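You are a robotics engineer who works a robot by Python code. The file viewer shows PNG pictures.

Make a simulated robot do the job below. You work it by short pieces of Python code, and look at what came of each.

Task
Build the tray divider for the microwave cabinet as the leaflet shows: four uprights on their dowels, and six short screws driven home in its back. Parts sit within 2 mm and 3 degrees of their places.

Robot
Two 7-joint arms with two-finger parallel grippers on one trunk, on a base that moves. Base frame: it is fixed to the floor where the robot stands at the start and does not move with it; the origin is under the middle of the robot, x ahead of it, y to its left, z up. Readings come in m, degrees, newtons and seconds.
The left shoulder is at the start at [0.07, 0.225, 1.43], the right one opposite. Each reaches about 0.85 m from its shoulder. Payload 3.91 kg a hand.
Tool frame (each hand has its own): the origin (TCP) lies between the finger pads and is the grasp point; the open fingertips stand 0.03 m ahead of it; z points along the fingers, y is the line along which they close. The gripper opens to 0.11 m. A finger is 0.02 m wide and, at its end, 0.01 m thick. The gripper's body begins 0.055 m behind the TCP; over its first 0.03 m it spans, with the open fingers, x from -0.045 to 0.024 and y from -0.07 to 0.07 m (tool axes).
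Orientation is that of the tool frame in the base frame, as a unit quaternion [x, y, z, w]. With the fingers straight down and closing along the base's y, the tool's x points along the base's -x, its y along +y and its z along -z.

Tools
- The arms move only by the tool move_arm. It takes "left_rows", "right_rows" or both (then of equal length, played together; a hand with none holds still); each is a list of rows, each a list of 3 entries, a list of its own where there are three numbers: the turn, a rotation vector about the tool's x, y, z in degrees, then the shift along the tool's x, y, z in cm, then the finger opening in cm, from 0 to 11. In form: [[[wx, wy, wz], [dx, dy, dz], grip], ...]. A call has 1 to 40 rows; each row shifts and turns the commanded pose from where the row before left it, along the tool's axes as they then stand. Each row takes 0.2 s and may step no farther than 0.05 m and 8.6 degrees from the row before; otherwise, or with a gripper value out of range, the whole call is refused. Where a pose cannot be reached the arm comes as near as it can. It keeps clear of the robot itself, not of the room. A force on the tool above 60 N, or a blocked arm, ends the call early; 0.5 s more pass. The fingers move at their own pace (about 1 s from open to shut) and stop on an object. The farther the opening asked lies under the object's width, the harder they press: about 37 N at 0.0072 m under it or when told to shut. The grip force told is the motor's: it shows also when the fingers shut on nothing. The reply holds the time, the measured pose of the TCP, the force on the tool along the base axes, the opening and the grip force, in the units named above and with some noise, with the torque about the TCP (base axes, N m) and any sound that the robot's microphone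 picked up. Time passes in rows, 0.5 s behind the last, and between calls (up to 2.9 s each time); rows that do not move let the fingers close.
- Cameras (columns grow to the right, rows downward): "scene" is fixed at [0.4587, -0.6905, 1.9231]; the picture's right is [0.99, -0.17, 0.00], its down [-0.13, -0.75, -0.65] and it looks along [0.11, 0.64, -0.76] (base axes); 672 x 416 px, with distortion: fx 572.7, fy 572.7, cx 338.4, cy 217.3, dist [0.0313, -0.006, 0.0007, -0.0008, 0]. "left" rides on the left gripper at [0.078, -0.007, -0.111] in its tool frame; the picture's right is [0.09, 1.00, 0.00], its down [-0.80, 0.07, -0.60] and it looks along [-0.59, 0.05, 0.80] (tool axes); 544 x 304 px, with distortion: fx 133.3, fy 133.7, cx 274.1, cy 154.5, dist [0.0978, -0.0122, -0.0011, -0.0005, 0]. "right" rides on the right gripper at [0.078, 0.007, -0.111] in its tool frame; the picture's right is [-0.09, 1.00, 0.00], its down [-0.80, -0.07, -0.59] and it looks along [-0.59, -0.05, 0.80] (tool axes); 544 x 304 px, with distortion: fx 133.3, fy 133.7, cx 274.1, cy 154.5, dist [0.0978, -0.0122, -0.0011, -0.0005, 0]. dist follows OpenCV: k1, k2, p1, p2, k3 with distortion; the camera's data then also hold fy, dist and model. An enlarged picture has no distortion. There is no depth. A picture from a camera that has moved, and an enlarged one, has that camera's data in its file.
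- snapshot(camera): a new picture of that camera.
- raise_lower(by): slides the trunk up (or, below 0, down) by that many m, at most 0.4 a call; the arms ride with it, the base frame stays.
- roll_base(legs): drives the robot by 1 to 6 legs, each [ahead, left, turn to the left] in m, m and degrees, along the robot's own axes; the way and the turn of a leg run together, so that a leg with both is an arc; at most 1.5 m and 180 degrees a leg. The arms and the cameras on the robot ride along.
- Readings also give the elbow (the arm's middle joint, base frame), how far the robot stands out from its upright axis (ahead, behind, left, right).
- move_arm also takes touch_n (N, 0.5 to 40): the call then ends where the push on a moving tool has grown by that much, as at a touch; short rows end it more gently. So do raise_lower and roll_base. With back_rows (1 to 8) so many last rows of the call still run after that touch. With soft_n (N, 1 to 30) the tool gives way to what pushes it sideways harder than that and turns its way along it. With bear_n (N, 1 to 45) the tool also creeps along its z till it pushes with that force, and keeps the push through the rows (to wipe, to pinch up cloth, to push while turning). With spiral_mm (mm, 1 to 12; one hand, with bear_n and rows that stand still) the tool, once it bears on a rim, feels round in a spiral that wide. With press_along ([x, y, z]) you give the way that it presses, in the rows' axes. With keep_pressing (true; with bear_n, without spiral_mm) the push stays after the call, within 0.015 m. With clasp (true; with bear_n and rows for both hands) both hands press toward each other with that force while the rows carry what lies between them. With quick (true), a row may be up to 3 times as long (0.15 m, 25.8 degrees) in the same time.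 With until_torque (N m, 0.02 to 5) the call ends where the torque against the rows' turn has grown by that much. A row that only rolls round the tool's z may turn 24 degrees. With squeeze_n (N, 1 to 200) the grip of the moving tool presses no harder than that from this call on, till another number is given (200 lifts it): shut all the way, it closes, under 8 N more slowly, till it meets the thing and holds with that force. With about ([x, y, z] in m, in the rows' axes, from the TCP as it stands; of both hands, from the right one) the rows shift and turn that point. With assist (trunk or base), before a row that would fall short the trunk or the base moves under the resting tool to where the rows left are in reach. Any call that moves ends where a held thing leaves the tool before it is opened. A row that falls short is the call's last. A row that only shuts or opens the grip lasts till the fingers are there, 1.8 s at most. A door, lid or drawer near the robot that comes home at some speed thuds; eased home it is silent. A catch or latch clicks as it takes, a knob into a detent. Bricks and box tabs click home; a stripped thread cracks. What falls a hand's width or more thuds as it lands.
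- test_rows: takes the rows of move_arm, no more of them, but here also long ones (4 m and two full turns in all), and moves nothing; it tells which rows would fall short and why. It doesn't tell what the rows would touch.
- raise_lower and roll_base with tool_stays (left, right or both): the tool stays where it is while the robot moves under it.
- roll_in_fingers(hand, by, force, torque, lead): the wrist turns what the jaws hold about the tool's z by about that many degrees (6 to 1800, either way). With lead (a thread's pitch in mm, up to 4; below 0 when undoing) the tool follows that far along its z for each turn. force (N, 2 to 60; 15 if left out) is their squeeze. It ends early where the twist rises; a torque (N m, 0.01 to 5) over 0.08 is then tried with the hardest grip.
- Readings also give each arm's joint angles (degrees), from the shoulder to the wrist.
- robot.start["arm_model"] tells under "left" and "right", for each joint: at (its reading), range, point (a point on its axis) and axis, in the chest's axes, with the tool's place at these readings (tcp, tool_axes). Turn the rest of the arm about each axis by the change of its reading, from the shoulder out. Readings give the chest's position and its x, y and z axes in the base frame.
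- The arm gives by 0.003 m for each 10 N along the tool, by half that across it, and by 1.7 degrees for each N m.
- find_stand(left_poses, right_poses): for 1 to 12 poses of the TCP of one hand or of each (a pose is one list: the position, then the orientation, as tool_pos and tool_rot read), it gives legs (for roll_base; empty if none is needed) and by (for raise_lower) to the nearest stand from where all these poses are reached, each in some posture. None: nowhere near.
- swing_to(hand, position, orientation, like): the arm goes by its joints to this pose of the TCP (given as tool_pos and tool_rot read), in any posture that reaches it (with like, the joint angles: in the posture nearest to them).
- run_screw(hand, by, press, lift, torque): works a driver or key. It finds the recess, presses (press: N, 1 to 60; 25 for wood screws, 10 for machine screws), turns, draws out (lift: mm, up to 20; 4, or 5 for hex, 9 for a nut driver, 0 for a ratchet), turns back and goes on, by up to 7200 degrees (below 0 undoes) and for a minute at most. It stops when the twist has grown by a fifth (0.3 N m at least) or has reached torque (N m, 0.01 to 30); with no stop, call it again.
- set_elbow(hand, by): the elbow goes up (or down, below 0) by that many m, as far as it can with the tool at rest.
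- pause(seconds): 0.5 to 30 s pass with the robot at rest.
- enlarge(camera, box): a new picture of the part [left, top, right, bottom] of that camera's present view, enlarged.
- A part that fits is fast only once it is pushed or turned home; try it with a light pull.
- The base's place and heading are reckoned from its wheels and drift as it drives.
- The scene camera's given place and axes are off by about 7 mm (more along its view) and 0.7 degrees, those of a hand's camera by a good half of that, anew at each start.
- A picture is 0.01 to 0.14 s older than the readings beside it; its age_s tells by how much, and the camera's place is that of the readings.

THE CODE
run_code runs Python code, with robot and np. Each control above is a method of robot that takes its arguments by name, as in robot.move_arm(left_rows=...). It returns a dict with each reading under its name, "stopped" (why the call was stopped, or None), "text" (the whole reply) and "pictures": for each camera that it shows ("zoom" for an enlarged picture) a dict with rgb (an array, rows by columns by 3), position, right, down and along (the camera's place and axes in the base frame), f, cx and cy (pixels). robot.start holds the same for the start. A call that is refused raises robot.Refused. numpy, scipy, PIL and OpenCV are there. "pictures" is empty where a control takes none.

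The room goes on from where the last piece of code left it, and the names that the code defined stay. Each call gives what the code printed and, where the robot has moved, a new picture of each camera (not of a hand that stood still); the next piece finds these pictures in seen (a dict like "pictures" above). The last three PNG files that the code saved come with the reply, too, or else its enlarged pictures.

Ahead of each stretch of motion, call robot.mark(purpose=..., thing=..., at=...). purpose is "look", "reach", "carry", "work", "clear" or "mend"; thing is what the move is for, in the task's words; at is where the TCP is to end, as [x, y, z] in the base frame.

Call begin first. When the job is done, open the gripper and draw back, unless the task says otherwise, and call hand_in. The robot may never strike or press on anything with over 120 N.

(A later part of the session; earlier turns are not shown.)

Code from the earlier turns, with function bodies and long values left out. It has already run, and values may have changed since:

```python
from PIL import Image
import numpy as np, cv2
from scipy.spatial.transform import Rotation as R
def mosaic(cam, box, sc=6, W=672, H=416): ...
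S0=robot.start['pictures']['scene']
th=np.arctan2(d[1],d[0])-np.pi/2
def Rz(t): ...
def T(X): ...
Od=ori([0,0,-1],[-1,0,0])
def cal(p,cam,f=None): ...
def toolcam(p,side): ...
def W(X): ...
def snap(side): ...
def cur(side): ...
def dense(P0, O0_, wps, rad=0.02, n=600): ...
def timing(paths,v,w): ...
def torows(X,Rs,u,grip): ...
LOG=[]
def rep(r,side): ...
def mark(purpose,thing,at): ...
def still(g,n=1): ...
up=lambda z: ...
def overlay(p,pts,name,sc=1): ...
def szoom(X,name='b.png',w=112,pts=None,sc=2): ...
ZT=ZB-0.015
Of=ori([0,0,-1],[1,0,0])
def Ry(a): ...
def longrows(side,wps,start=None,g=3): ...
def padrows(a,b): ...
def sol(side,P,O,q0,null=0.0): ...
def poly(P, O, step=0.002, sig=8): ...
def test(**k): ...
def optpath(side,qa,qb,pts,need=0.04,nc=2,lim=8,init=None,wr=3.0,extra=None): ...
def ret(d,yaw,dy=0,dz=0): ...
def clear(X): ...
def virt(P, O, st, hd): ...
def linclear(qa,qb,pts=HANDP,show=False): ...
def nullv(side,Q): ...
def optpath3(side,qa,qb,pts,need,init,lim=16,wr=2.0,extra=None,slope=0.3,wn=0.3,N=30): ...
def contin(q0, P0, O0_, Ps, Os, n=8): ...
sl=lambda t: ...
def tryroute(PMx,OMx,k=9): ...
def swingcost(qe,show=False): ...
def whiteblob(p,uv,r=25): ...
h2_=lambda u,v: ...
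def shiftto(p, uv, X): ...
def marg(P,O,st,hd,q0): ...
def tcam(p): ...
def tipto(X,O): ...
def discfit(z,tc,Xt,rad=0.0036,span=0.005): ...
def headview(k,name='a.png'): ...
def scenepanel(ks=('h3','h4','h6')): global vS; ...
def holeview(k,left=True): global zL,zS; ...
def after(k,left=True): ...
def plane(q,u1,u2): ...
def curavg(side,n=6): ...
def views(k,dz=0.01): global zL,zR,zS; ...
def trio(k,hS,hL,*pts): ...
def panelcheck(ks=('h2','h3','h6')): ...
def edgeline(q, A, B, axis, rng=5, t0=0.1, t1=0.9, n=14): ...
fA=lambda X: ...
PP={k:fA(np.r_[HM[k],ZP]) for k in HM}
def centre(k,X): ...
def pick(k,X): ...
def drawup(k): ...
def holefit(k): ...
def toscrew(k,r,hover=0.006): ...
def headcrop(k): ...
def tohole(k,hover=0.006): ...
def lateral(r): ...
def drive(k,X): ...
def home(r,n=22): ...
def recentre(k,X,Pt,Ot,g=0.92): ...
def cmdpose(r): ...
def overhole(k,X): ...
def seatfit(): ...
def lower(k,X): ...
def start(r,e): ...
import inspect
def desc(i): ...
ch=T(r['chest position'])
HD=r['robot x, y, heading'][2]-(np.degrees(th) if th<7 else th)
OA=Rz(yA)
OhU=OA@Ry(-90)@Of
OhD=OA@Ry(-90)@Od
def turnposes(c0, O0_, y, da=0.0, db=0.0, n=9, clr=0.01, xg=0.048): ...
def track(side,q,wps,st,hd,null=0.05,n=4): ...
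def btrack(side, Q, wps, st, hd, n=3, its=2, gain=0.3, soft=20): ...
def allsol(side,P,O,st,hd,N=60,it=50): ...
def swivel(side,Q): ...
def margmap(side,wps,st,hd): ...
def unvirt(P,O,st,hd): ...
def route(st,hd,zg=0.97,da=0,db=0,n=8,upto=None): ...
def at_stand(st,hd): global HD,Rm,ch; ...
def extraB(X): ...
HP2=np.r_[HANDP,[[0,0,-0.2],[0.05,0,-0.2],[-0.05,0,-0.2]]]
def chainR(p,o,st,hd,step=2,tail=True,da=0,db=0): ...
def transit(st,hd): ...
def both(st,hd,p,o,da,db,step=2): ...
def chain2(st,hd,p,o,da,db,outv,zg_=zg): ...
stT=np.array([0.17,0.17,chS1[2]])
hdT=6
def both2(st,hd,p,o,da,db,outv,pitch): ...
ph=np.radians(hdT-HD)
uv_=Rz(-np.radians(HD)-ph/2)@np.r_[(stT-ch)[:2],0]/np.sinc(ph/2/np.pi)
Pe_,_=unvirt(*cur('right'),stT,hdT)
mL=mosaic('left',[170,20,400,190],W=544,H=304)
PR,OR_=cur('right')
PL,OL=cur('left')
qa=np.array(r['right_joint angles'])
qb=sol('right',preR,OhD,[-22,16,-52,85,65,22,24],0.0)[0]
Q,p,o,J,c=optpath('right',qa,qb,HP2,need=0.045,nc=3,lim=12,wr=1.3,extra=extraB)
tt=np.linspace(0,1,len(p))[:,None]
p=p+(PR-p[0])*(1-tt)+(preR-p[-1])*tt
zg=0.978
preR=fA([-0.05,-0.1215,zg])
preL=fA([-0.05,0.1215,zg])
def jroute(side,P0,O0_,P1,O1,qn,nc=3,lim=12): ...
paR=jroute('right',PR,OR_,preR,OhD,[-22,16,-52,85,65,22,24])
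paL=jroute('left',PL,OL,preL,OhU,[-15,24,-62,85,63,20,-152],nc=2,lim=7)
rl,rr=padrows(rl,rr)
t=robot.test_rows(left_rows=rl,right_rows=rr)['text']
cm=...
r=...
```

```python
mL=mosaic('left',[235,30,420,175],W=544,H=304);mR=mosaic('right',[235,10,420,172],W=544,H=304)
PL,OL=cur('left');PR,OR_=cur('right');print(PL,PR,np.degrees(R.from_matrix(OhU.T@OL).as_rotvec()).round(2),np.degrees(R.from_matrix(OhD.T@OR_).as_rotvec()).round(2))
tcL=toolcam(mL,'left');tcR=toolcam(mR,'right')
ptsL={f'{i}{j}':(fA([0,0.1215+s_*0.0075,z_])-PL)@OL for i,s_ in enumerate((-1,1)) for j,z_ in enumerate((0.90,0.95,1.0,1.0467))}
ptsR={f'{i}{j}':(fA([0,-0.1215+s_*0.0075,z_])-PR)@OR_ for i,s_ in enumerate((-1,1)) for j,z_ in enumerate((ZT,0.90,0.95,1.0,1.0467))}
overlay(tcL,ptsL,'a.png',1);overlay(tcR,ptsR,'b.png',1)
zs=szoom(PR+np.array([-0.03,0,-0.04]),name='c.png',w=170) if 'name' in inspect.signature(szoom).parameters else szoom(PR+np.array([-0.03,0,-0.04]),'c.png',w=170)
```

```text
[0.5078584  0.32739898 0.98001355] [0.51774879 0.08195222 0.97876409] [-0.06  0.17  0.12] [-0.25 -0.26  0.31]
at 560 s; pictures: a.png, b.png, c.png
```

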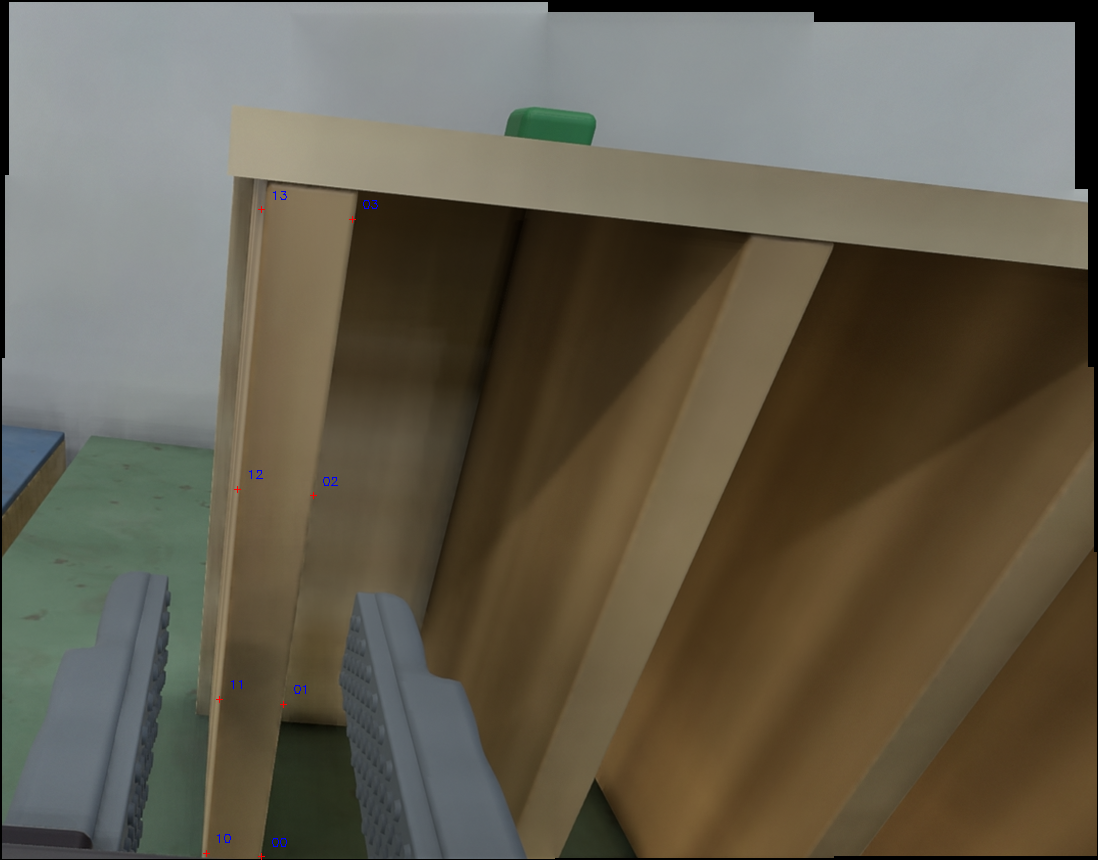

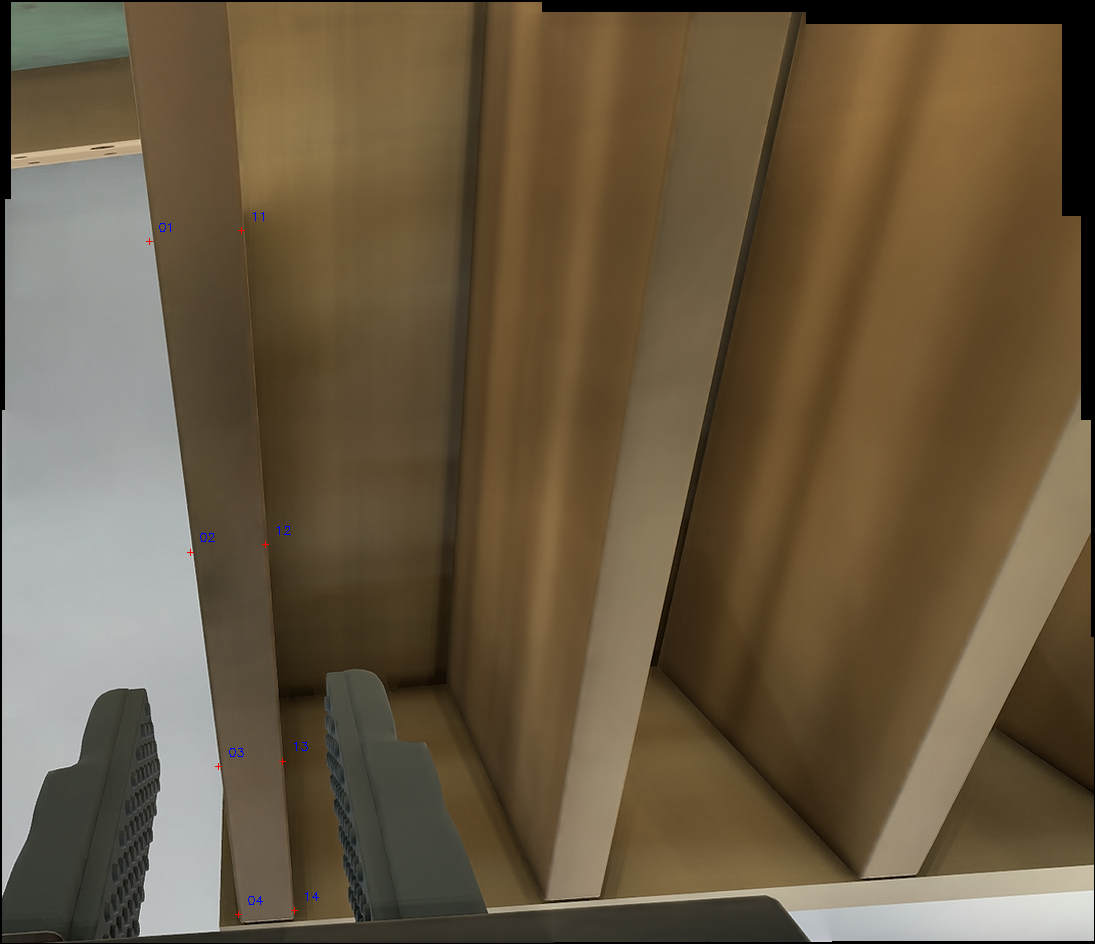

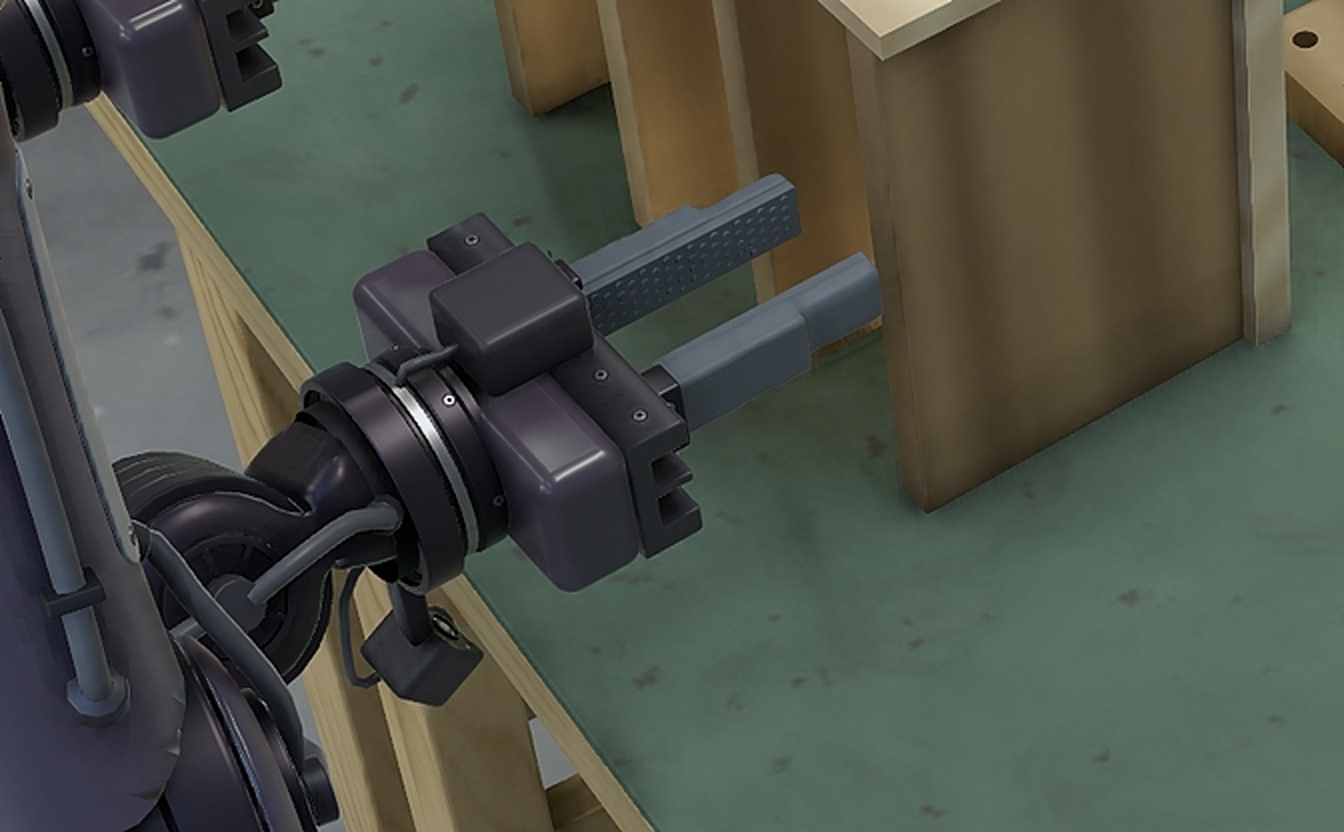

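```python
yL=np.mean([v[1] for k,v in ptsL.items() if k[1] in '12'])+0.0003;yR=np.mean([v[1] for k,v in ptsR.items() if k[1] in '23'])+0.0004
zL_=np.mean([v[2] for v in ptsL.values()]);zR_=np.mean([v[2] for v in ptsR.values()]);print(yL,yR,zL_,zR_)
pr_=np.array([0.08,0.17,0.21,0.21,0.17,0.11,0.05]);ls=np.array([0.4,0.6,0,0,0,0,0])
# the fingers go in along the uprights' plane as it is seen in each tool frame
dL=OL.T@OA[:,0];dR=OR_.T@OA[:,0];dL=0.5*(dL+[0,0,1]);dR=0.5*(dR+[0,0,1])
mk=lambda y,z_,d_:[[[0,0,0],((d_*(z_+0.048)*a+np.array([0,y-d_[1]*z_,0])*b)*100).round(4).tolist(),3.4] for a,b in zip(pr_,ls)]+still(3.4,1)+still(0,1)
rl,rr=mk(yL,zL_,dL),mk(yR,zR_,dR);t=robot.test_rows(left_rows=rl,right_rows=rr)['text'];print(t)
assert t.startswith('every')
mark('reach','tray divider',fA([0.048,-0.1215,zg]))
r=robot.move_arm(left_rows=rl,right_rows=rr);last=r;LOG.append(r);rep(r,'left');rep(r,'right')
zs=szoom(fA([0.03,-0.1215,zg-0.02]),'c.png',w=170)
```

```text
0.0020671306704195197 0.0009998022988278279 0.049588288501559614 0.049755731806705394
every row is in reach
left stopped None | pos [0.6065 0.3293 0.9773] F [-2.2  3.   1.7] M [-0.03 -0.01  0.1 ] w 0.015 37.2 q [-1.3, 22.9, -63.0, 79.6, 61.3, 7.7, -148.2] trunk 0.011
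    ["left joints allow a turn about the tool's z of: [30.0, -260.0]", "right joints allow a turn about the tool's z of: [170.0, -210.0]"]
right stopped None | pos [0.6183 0.0879 0.9794] F [ 1.9 -3.9  0.3] M [ 0.1  -0.05  0.12] w 0.0148 37.4 q [-5.3, 19.2, -58.9, 79.8, 65.0, 8.5, 28.9] trunk 0.011
    ["left joints allow a turn about the tool's z of: [30.0, -260.0]", "right joints allow a turn about the tool's z of: [170.0, -210.0]"]
at 563 s; pictures: scene, right, left, c.png
```

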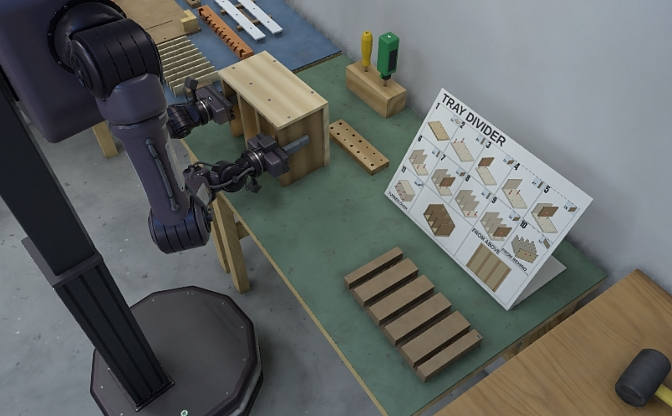

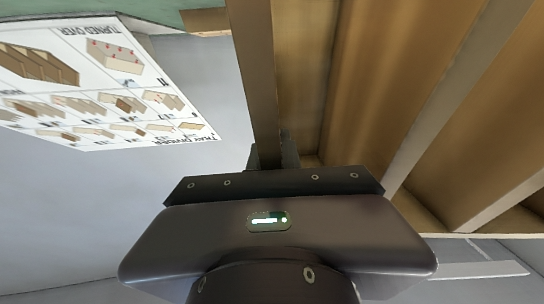

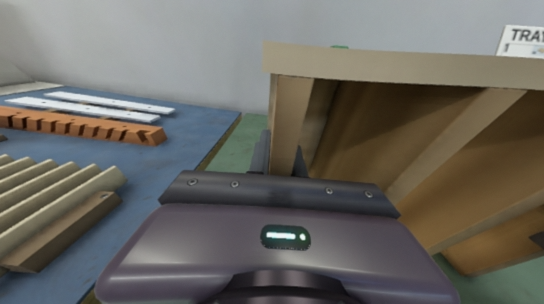

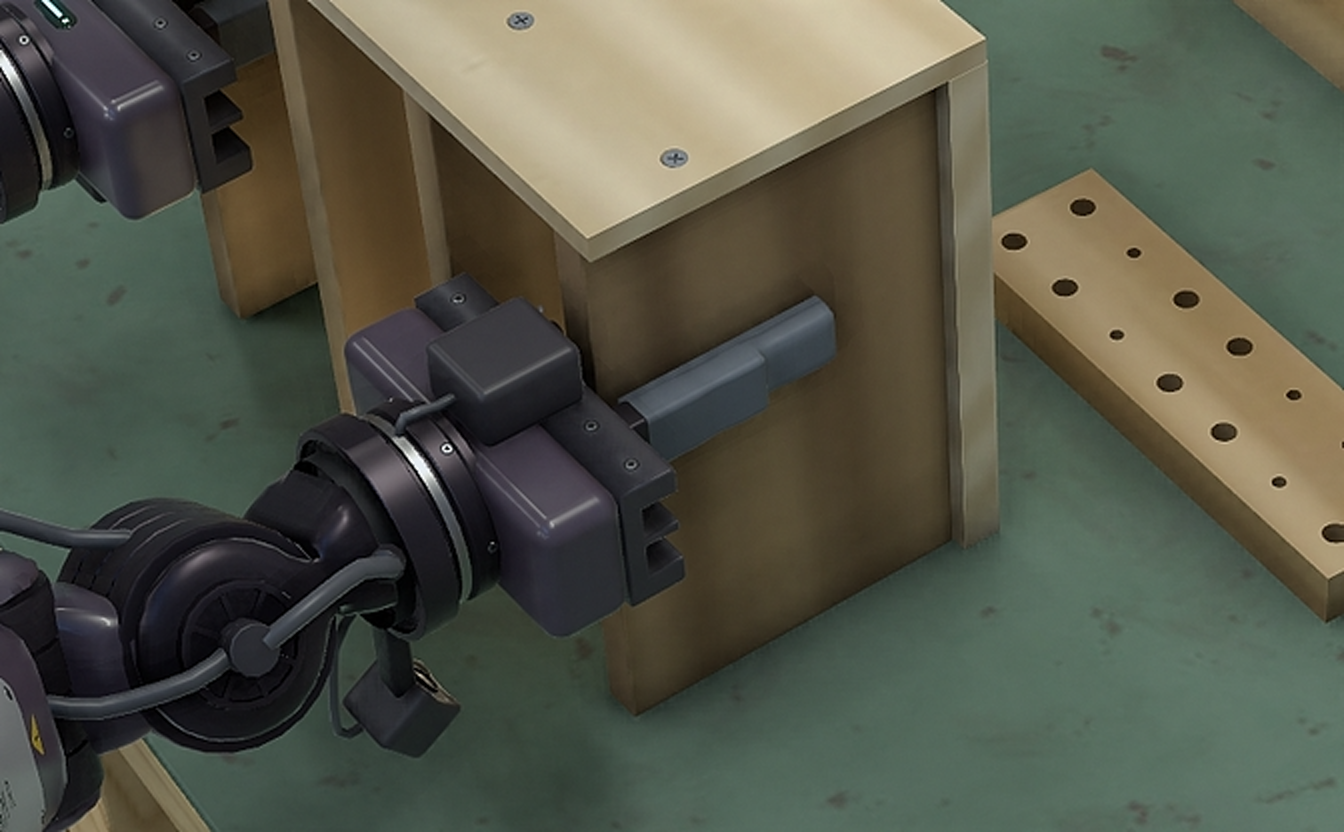

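```python
def backrows(da=0.045,db=-0.02,clr=0.014,n=20,lift=3,endclr=0.007):
    c0=fA([0.048,0,zg]);h0=zg-ZT;H=0.097;s_=lambda t:t*t*(3-2*t);ps=[];an=[]
    for i in range(lift+1): ps.append(c0+up(clr*s_(i/lift)));an.append(0)
    for i in range(1,n+1):
        t=i/n;t=0.45*t+0.55*s_(t);a=np.radians(90*t);c=c0+np.array([da*t,db*t,0]);c[2]=ZT+clr+(endclr-clr)*t**4+h0*np.cos(a)+H*np.sin(a);ps.append(c);an.append(a)
    out={}
    for side,y,O_ in (('left',0.1215,OhU),('right',-0.1215,OhD)):
        w=[(c+OA[:,1]*y,R.from_rotvec(OA[:,1]*a).as_matrix()@O_) for c,a in zip(ps,an)]
        out[side+'_rows']=longrows(side,w[1:],start=w[0],g=0)
    return out,ps[-1]
rw,cend=backrows();t=robot.test_rows(**rw)['text'];print(t,cend)
assert t.startswith('every')
mark('carry','tray divider',cend-OA[:,1]*0.1215-up(0.007))
r=robot.move_arm(left_rows=rw['left_rows'][:3]+still(0,2),right_rows=rw['right_rows'][:3]+still(0,2));last=r;LOG.append(r);rep(r,'left');rep(r,'right');print(T(r['left_mean force']).round(1),T(r['right_mean force']).round(1))
print(robot.test_rows(left_rows=rw['left_rows'][3:],right_rows=rw['right_rows'][3:])['text'])
zs=szoom(fA([0.03,-0.1215,zg-0.02]),'c.png',w=170)
```

```text
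every row is in reach [0.65548644 0.18824303 0.95071437]
left stopped None | pos [0.6059 0.3295 0.986 ] F [-0.6  3.7 -8.6] M [-0.11  0.32  0.06] w 0.0149 36.6 q [-1.6, 24.7, -63.3, 83.6, 60.8, 5.4, -149.9] trunk 0.011
    ["left joints allow a turn about the tool's z of: [30.0, -270.0]", "right joints allow a turn about the tool's z of: [170.0, -210.0]"]
right stopped None | pos [0.6183 0.0866 0.9881] F [ 1.1 -4.6 -9.7] M [-0.    0.32 -0.02] w 0.0148 36.7 q [-6.0, 20.7, -59.1, 83.7, 64.7, 6.3, 26.8] trunk 0.011
    ["left joints allow a turn about the tool's z of: [30.0, -270.0]", "right joints allow a turn about the tool's z of: [170.0, -210.0]"]
[ 0.   3.5 -8.8] [ 0.5 -4.  -9.6]
every row is in reach
at 564 s; pictures: scene, right, left, c.png
```

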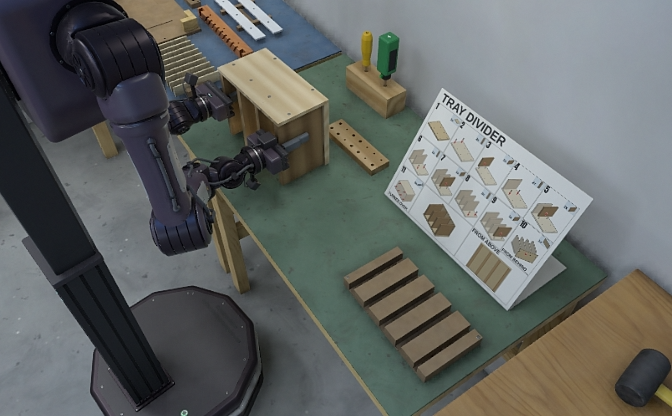

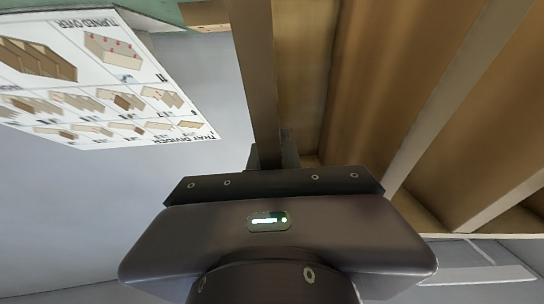

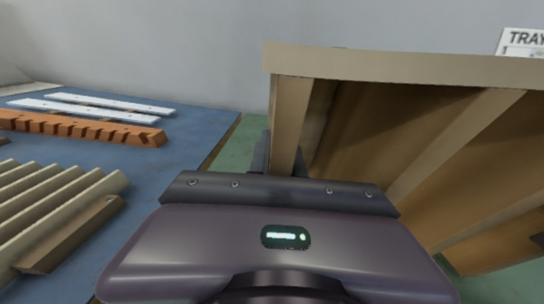

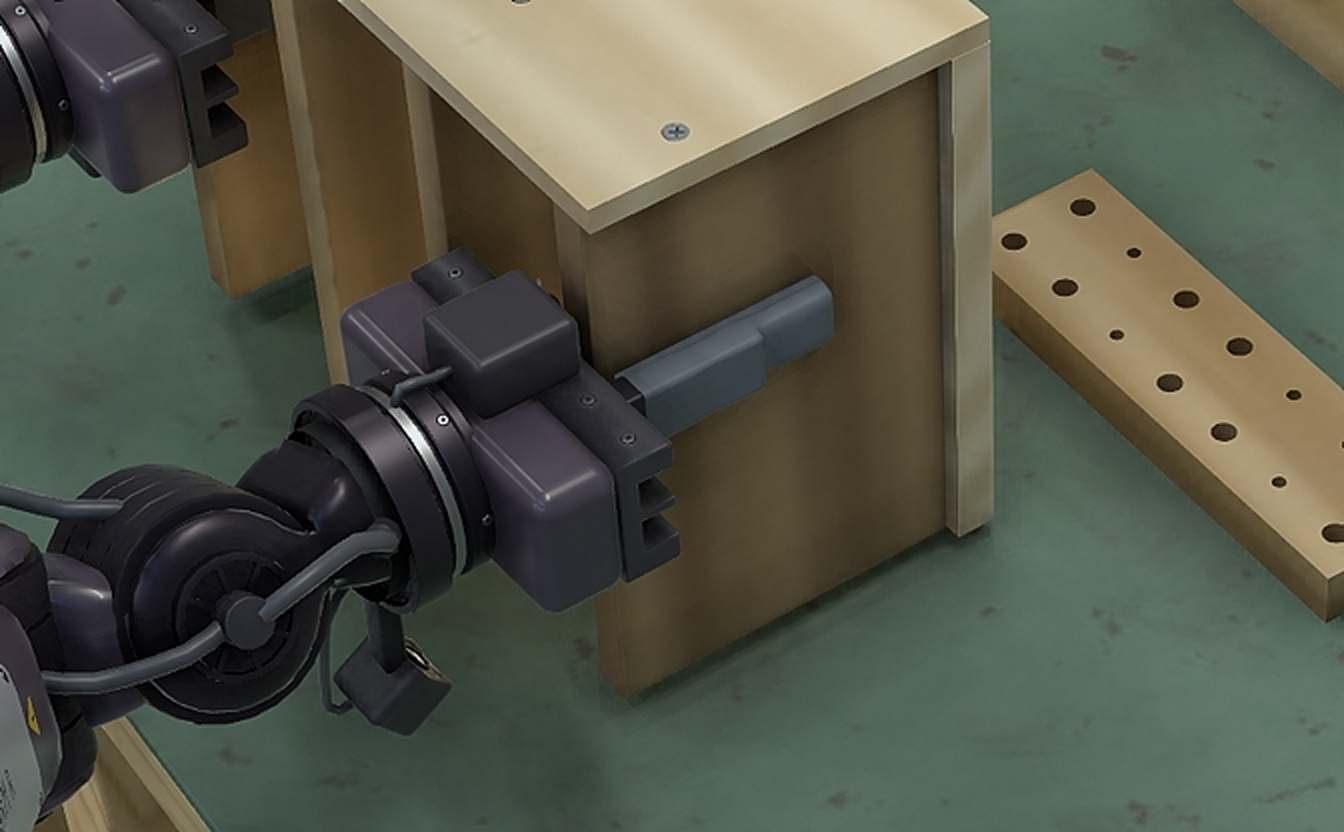

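```python
def backrows2(da=0.045,db=-0.02,clr0=0.014,clr=0.020,n=20,endclr=0.011):
    c0=fA([0.048,0,zg]);h0=zg-ZT;H=0.097;s_=lambda t:t*t*(3-2*t);ps=[c0+up(clr0)];an=[0]
    for i in range(1,n+1):
        t=i/n;t=0.45*t+0.55*s_(t);a=np.radians(90*t);c=c0+np.array([da*t,db*t,0])
        c[2]=ZT+clr0+(clr-clr0)*min(i/3,1)+(endclr-clr)*t**4+h0*np.cos(a)+H*np.sin(a);ps.append(c);an.append(a)
    out={}
    for side,y,O_ in (('left',0.1215,OhU),('right',-0.1215,OhD)):
        w=[(c+OA[:,1]*y,R.from_rotvec(OA[:,1]*a).as_matrix()@O_) for c,a in zip(ps,an)]
        out[side+'_rows']=longrows(side,w[1:],start=w[0],g=0)+still(0,2)
    return out,ps[-1]
rw,cend=backrows2();t=robot.test_rows(**rw)['text'];print(t,cend)
assert t.startswith('every')
r=robot.move_arm(**rw);last=r;LOG.append(r);rep(r,'left');rep(r,'right');print(r.get('left_mean force'),r.get('right_mean force'))
PL,OL=cur('left');PR,OR_=cur('right');print(PL,PR,np.degrees(R.from_matrix(OL@(OA@Of).T).as_rotvec()).round(2),np.degrees(R.from_matrix(OR_@(OA@Od).T).as_rotvec()).round(2))
zs=szoom(PR+np.array([-0.02,0,-0.04]),'c.png',w=170)
```

```text
every row is in reach [0.65548644 0.18824303 0.95471437]
left stopped None | pos [0.6519 0.3093 0.9515] F [-0.7  3.  -4.6] M [-0.65 -0.14 -0.04] w 0.0149 37.0 q [12.6, -4.4, -13.5, 79.5, -12.4, -92.4, -157.1] trunk 0.011
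    ["left joints allow a turn about the tool's z of: [80.0, -160.0]", "right joints allow a turn about the tool's z of: [230.0, -250.0]"]
right stopped None | pos [0.6619 0.0678 0.9531] F [  0.6  -2.8 -14.4] M [-0.45 -0.21 -0.02] w 0.0148 36.9 q [8.0, -0.3, -12.6, 86.5, 6.4, -94.3, 9.8] trunk 0.011
    ["left joints allow a turn about the tool's z of: [80.0, -160.0]", "right joints allow a turn about the tool's z of: [230.0, -250.0]"]
[-1.44, 2.97, -5.34] [1.53, -2.85, -14.0]
[0.65094159 0.30779135 0.95324262] [0.66143506 0.06646454 0.95454274] [-0.8  -0.16 -0.07] [-0.91 -0.2  -0.05]
at 569 s; pictures: scene, right, left, c.png
```

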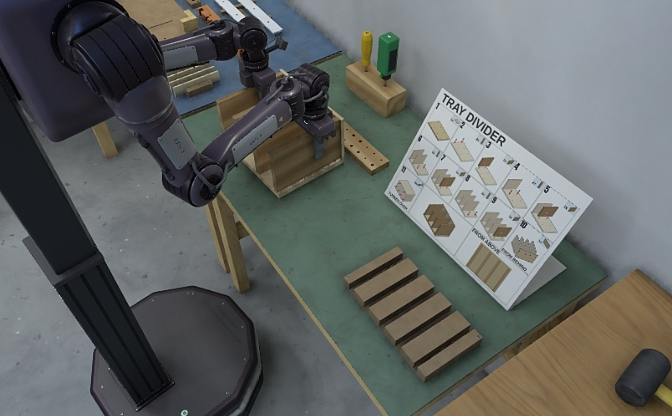

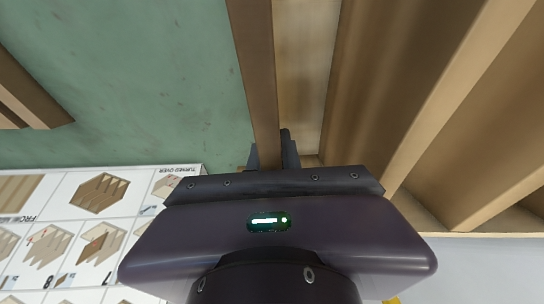

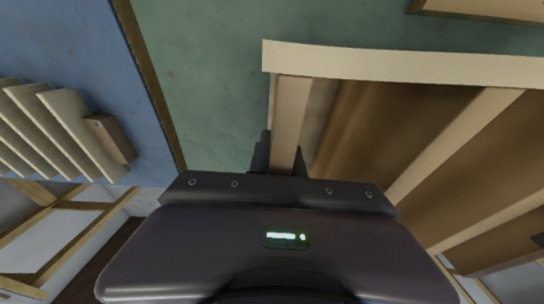

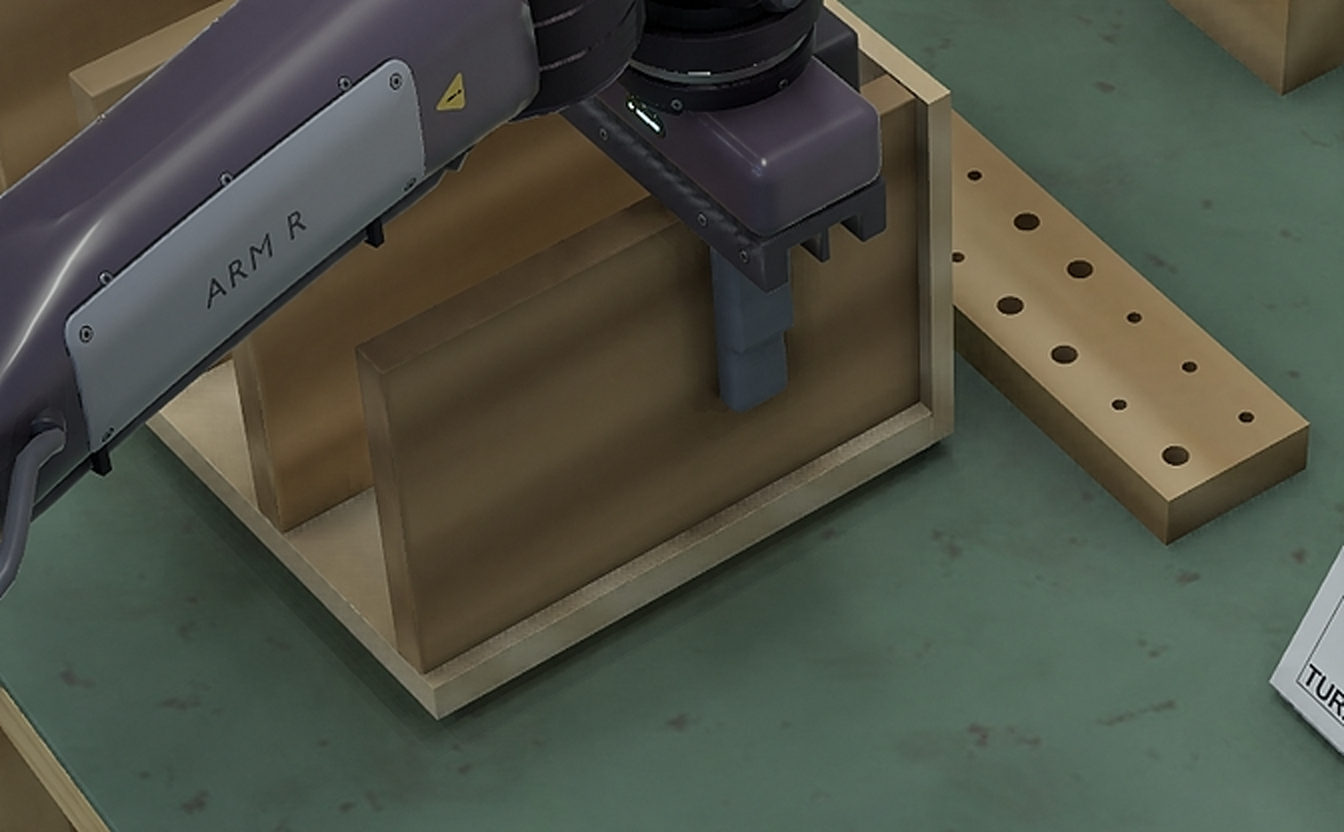

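```python
dl=[[[0,0,0],[0,0,x],0] for x in (0.25,0.3,0.25,0.15,0.1)]+still(0,2);dr=[[[0,0,0],[0,0,x],0] for x in (0.35,0.4,0.3,0.2,0.1)]+still(0,2)
t=robot.test_rows(left_rows=dl,right_rows=dr)['text'];print(t)
if t.startswith('every'):
    r=robot.move_arm(left_rows=dl,right_rows=dr);last=r;LOG.append(r);rep(r,'left');rep(r,'right');print(T(r['left_mean force']).round(1),T(r['right_mean force']).round(1))
    zs=szoom(PR+np.array([-0.02,0,-0.04]),'c.png',w=170)
```

```text
every row is in reach
left stopped None | pos [0.6535 0.3094 0.9471] F [-1.1  2.9  5.2] M [ 0.7  -0.23  0.12] w 0.015 36.9 q [13.4, -3.7, -14.9, 77.8, -12.1, -91.3, -156.1] trunk 0.011
    ["left joints allow a turn about the tool's z of: [150.0, -140.0]", "right joints allow a turn about the tool's z of: [150.0, -260.0]"]
right stopped None | pos [0.6641 0.0669 0.9438] F [ 0.7 -6.7 -5.9] M [ 0.01 -0.37  0.05] w 0.0149 36.9 q [8.0, -1.3, -11.2, 84.5, 6.0, -92.1, 8.8] trunk 0.011
    ["left joints allow a turn about the tool's z of: [150.0, -140.0]", "right joints allow a turn about the tool's z of: [150.0, -260.0]"]
[-1.1  4.2  6.6] [ 0.7 -5.3 -6.5]
at 570 s; pictures: scene, right, left, c.png
```

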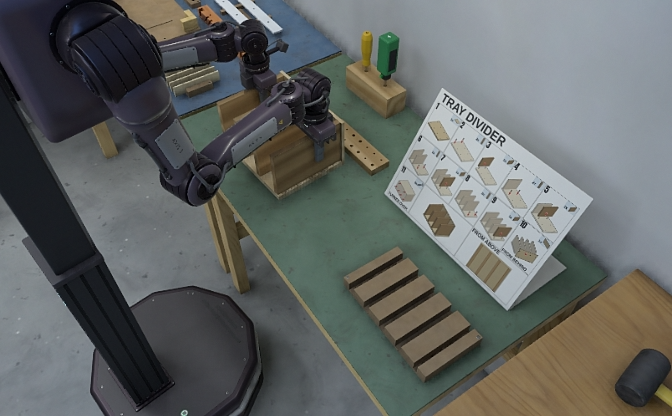

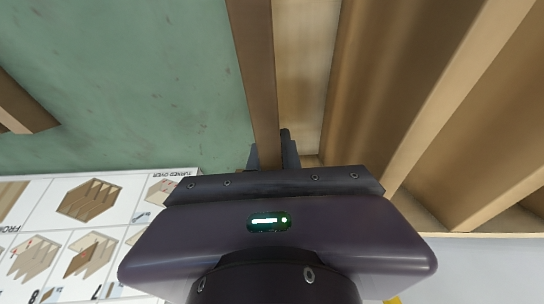

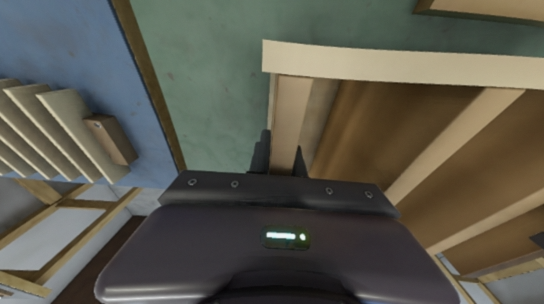

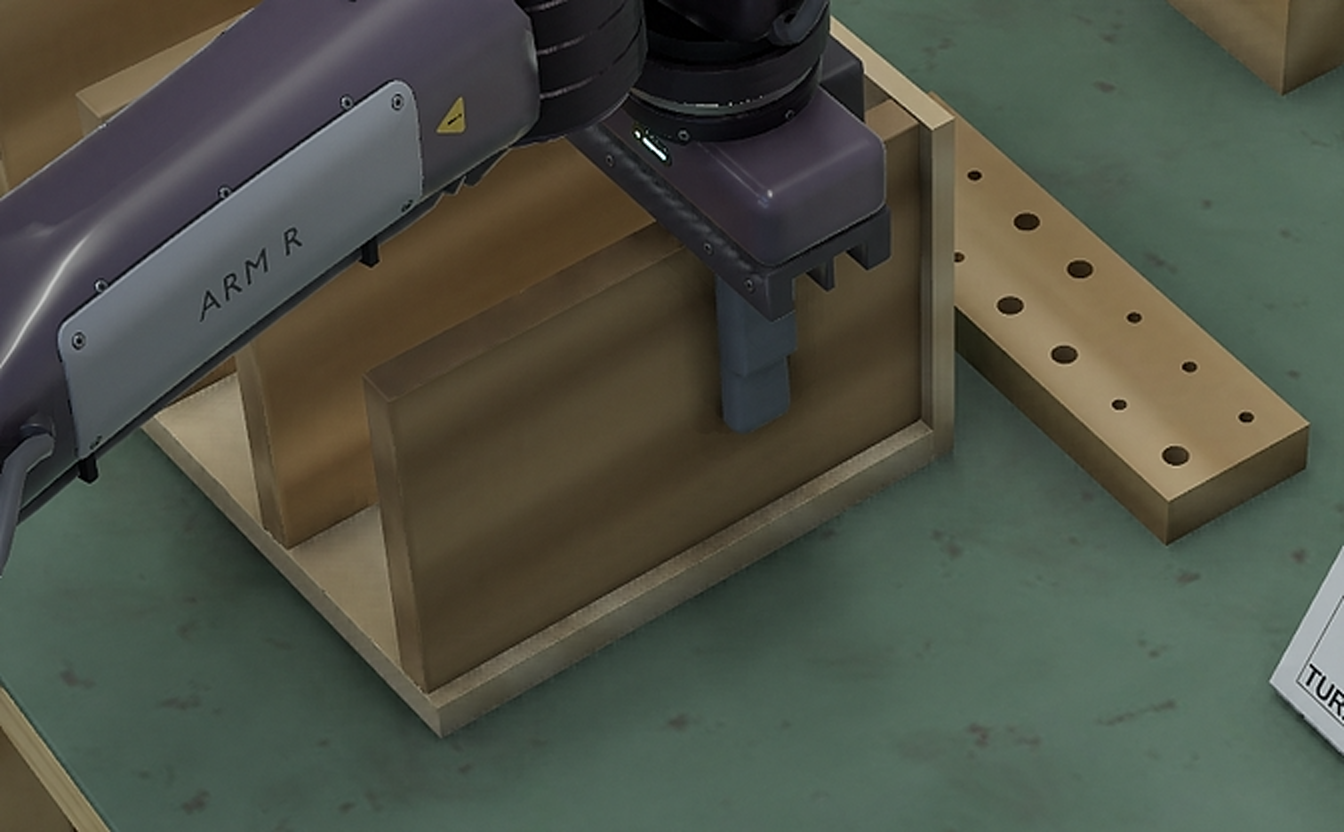

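```python
def outrows(back,rise,pitch,g=4.6,first=0.025):
    out={};cl_=[]
    for side,y,O_ in (('left',0.1215,OA@Of),('right',-0.1215,OA@Od)):
        P0=np.r_[cend[:2],ZT+0.097]+OA[:,1]*y;O1=R.from_rotvec(-OA[:,1]*np.radians(pitch)).as_matrix()@O_
        pa=dense(P0,O_,[(P0+up(first),O_,0.015),(P0+OA@np.array([-back,0,rise]),O1)])
        out[side+'_rows']=still(g,1)+torows(*pa,timing([pa],0.025,6),g)
        hp=np.r_[HP2[3:],[[-0.062,0,-0.058],[0.1,0,-0.095]]];X=pa[0][:,None]+np.einsum('nij,kj->nki',pa[1].as_matrix(),hp);cl_.append((X[...,2].min()-(ZT+0.145)).round(4))
    return out,cl_,P0+OA@np.array([-back,0,rise])
for a_ in ((0.0,0.14,0),(0.06,0.14,30),(0.10,0.15,45),(0.12,0.14,55),(0.08,0.17,50)):
    rw,cl_,Pe_=outrows(*a_);print(a_,cl_,len(rw['left_rows']),robot.test_rows(**rw)['text'][:420])
```

```text
(0.0, 0.14, 0) [np.float64(0.007), np.float64(0.007)] 9 right hand would fall short: row 6, 7, 8, 9 (row 6: the arm would meet the robot's body; short by 0.011 m and 0.0 degrees; another posture of the arm reaches the last pose; with assist the robot looks for a place from which the rows are in reach)
(0.06, 0.14, 30) [np.float64(0.007), np.float64(0.007)] 9 every row is in reach
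(0.1, 0.15, 45) [np.float64(0.007), np.float64(0.007)] 12 every row is in reach
(0.12, 0.14, 55) [np.float64(0.007), np.float64(0.007)] 13 every row is in reach
(0.08, 0.17, 50) [np.float64(0.007), np.float64(0.007)] 12 every row is in reach
at 570 s; pictures: scene
```

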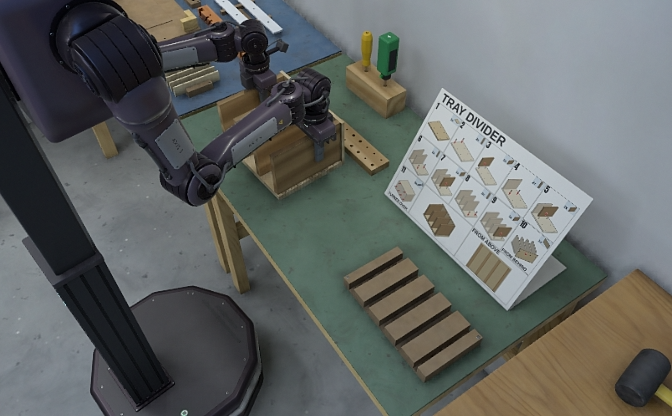

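```python
rw,cl_,Pe_=outrows(0.10,0.17,45)
for k in rw:
    for row in rw[k][-4:]: row[2]=7.0
t=robot.test_rows(**rw)['text'];print(t,cl_,len(rw['left_rows']))
assert t.startswith('every')
mark('clear','tray divider',Pe_)
r=robot.move_arm(**rw);last=r;LOG.append(r);rep(r,'left');rep(r,'right')
zs=szoom(np.array([0.64,0.10,0.90]),'c.png',w=170)
```

```text
every row is in reach [np.float64(0.007), np.float64(0.007)] 12
left stopped None | pos [0.5522 0.3032 1.1126] F [-0.4 -1.1  0.3] M [-0.   -0.03  0.  ] w 0.0699 0.1 q [38.3, 53.2, -83.8, 134.7, 7.3, -78.6, -103.4] trunk 0.011
    ["left joints allow a turn about the tool's z of: [150.0, -340.0]", "right joints allow a turn about the tool's z of: [150.0, -330.0]"]
right stopped None | pos [0.5643 0.0634 1.1116] F [-0.8 -0.2 -0.2] M [-0.03  0.01  0.02] w 0.0699 0.1 q [52.5, 61.2, -103.1, 138.4, 20.3, -78.7, 78.7] trunk 0.011
    ["left joints allow a turn about the tool's z of: [150.0, -340.0]", "right joints allow a turn about the tool's z of: [150.0, -330.0]"]
at 576 s; pictures: scene, right, left, c.png
```

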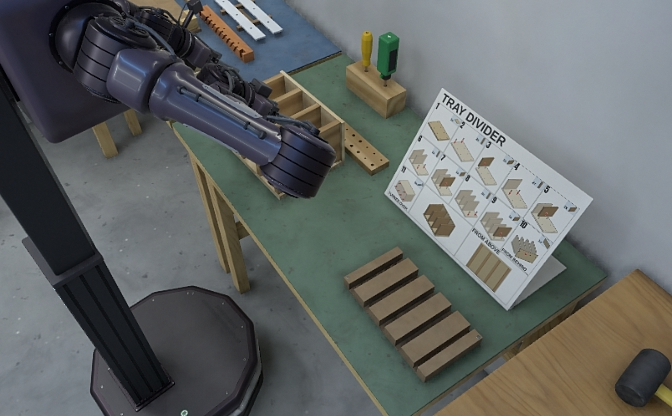

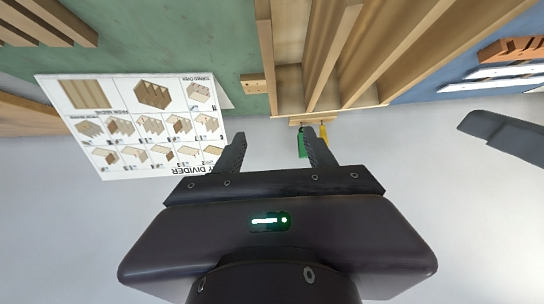

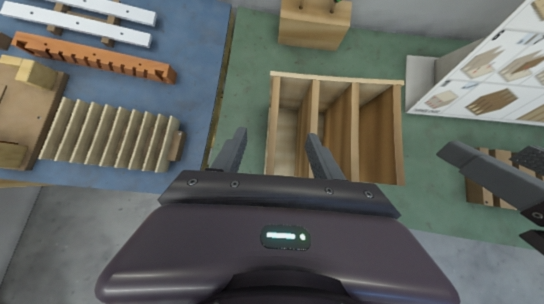

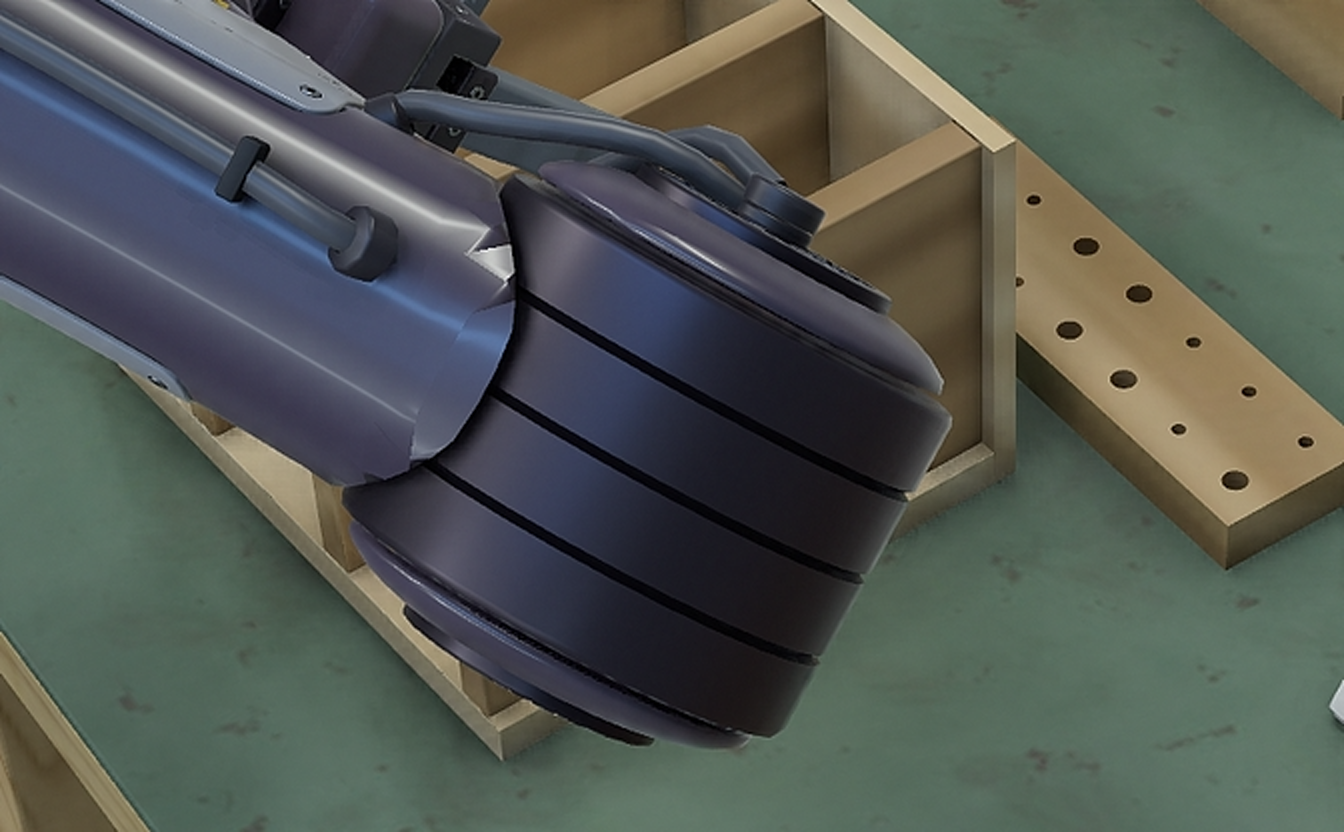

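```python
mL=mosaic('left',[255,60,420,200],W=544,H=304);mR=mosaic('right',[240,0,420,130],W=544,H=304)
Image.fromarray(mL['rgb']).save('a.png');Image.fromarray(mR['rgb'][::-1,::-1]).save('b.png')
p=snap('scene');Image.fromarray(np.vstack([S0['rgb'],p['rgb']])).resize((1008,1248),Image.LANCZOS).save('c.png')
```

```text
at 576 s; pictures: a.png, b.png, c.png
```

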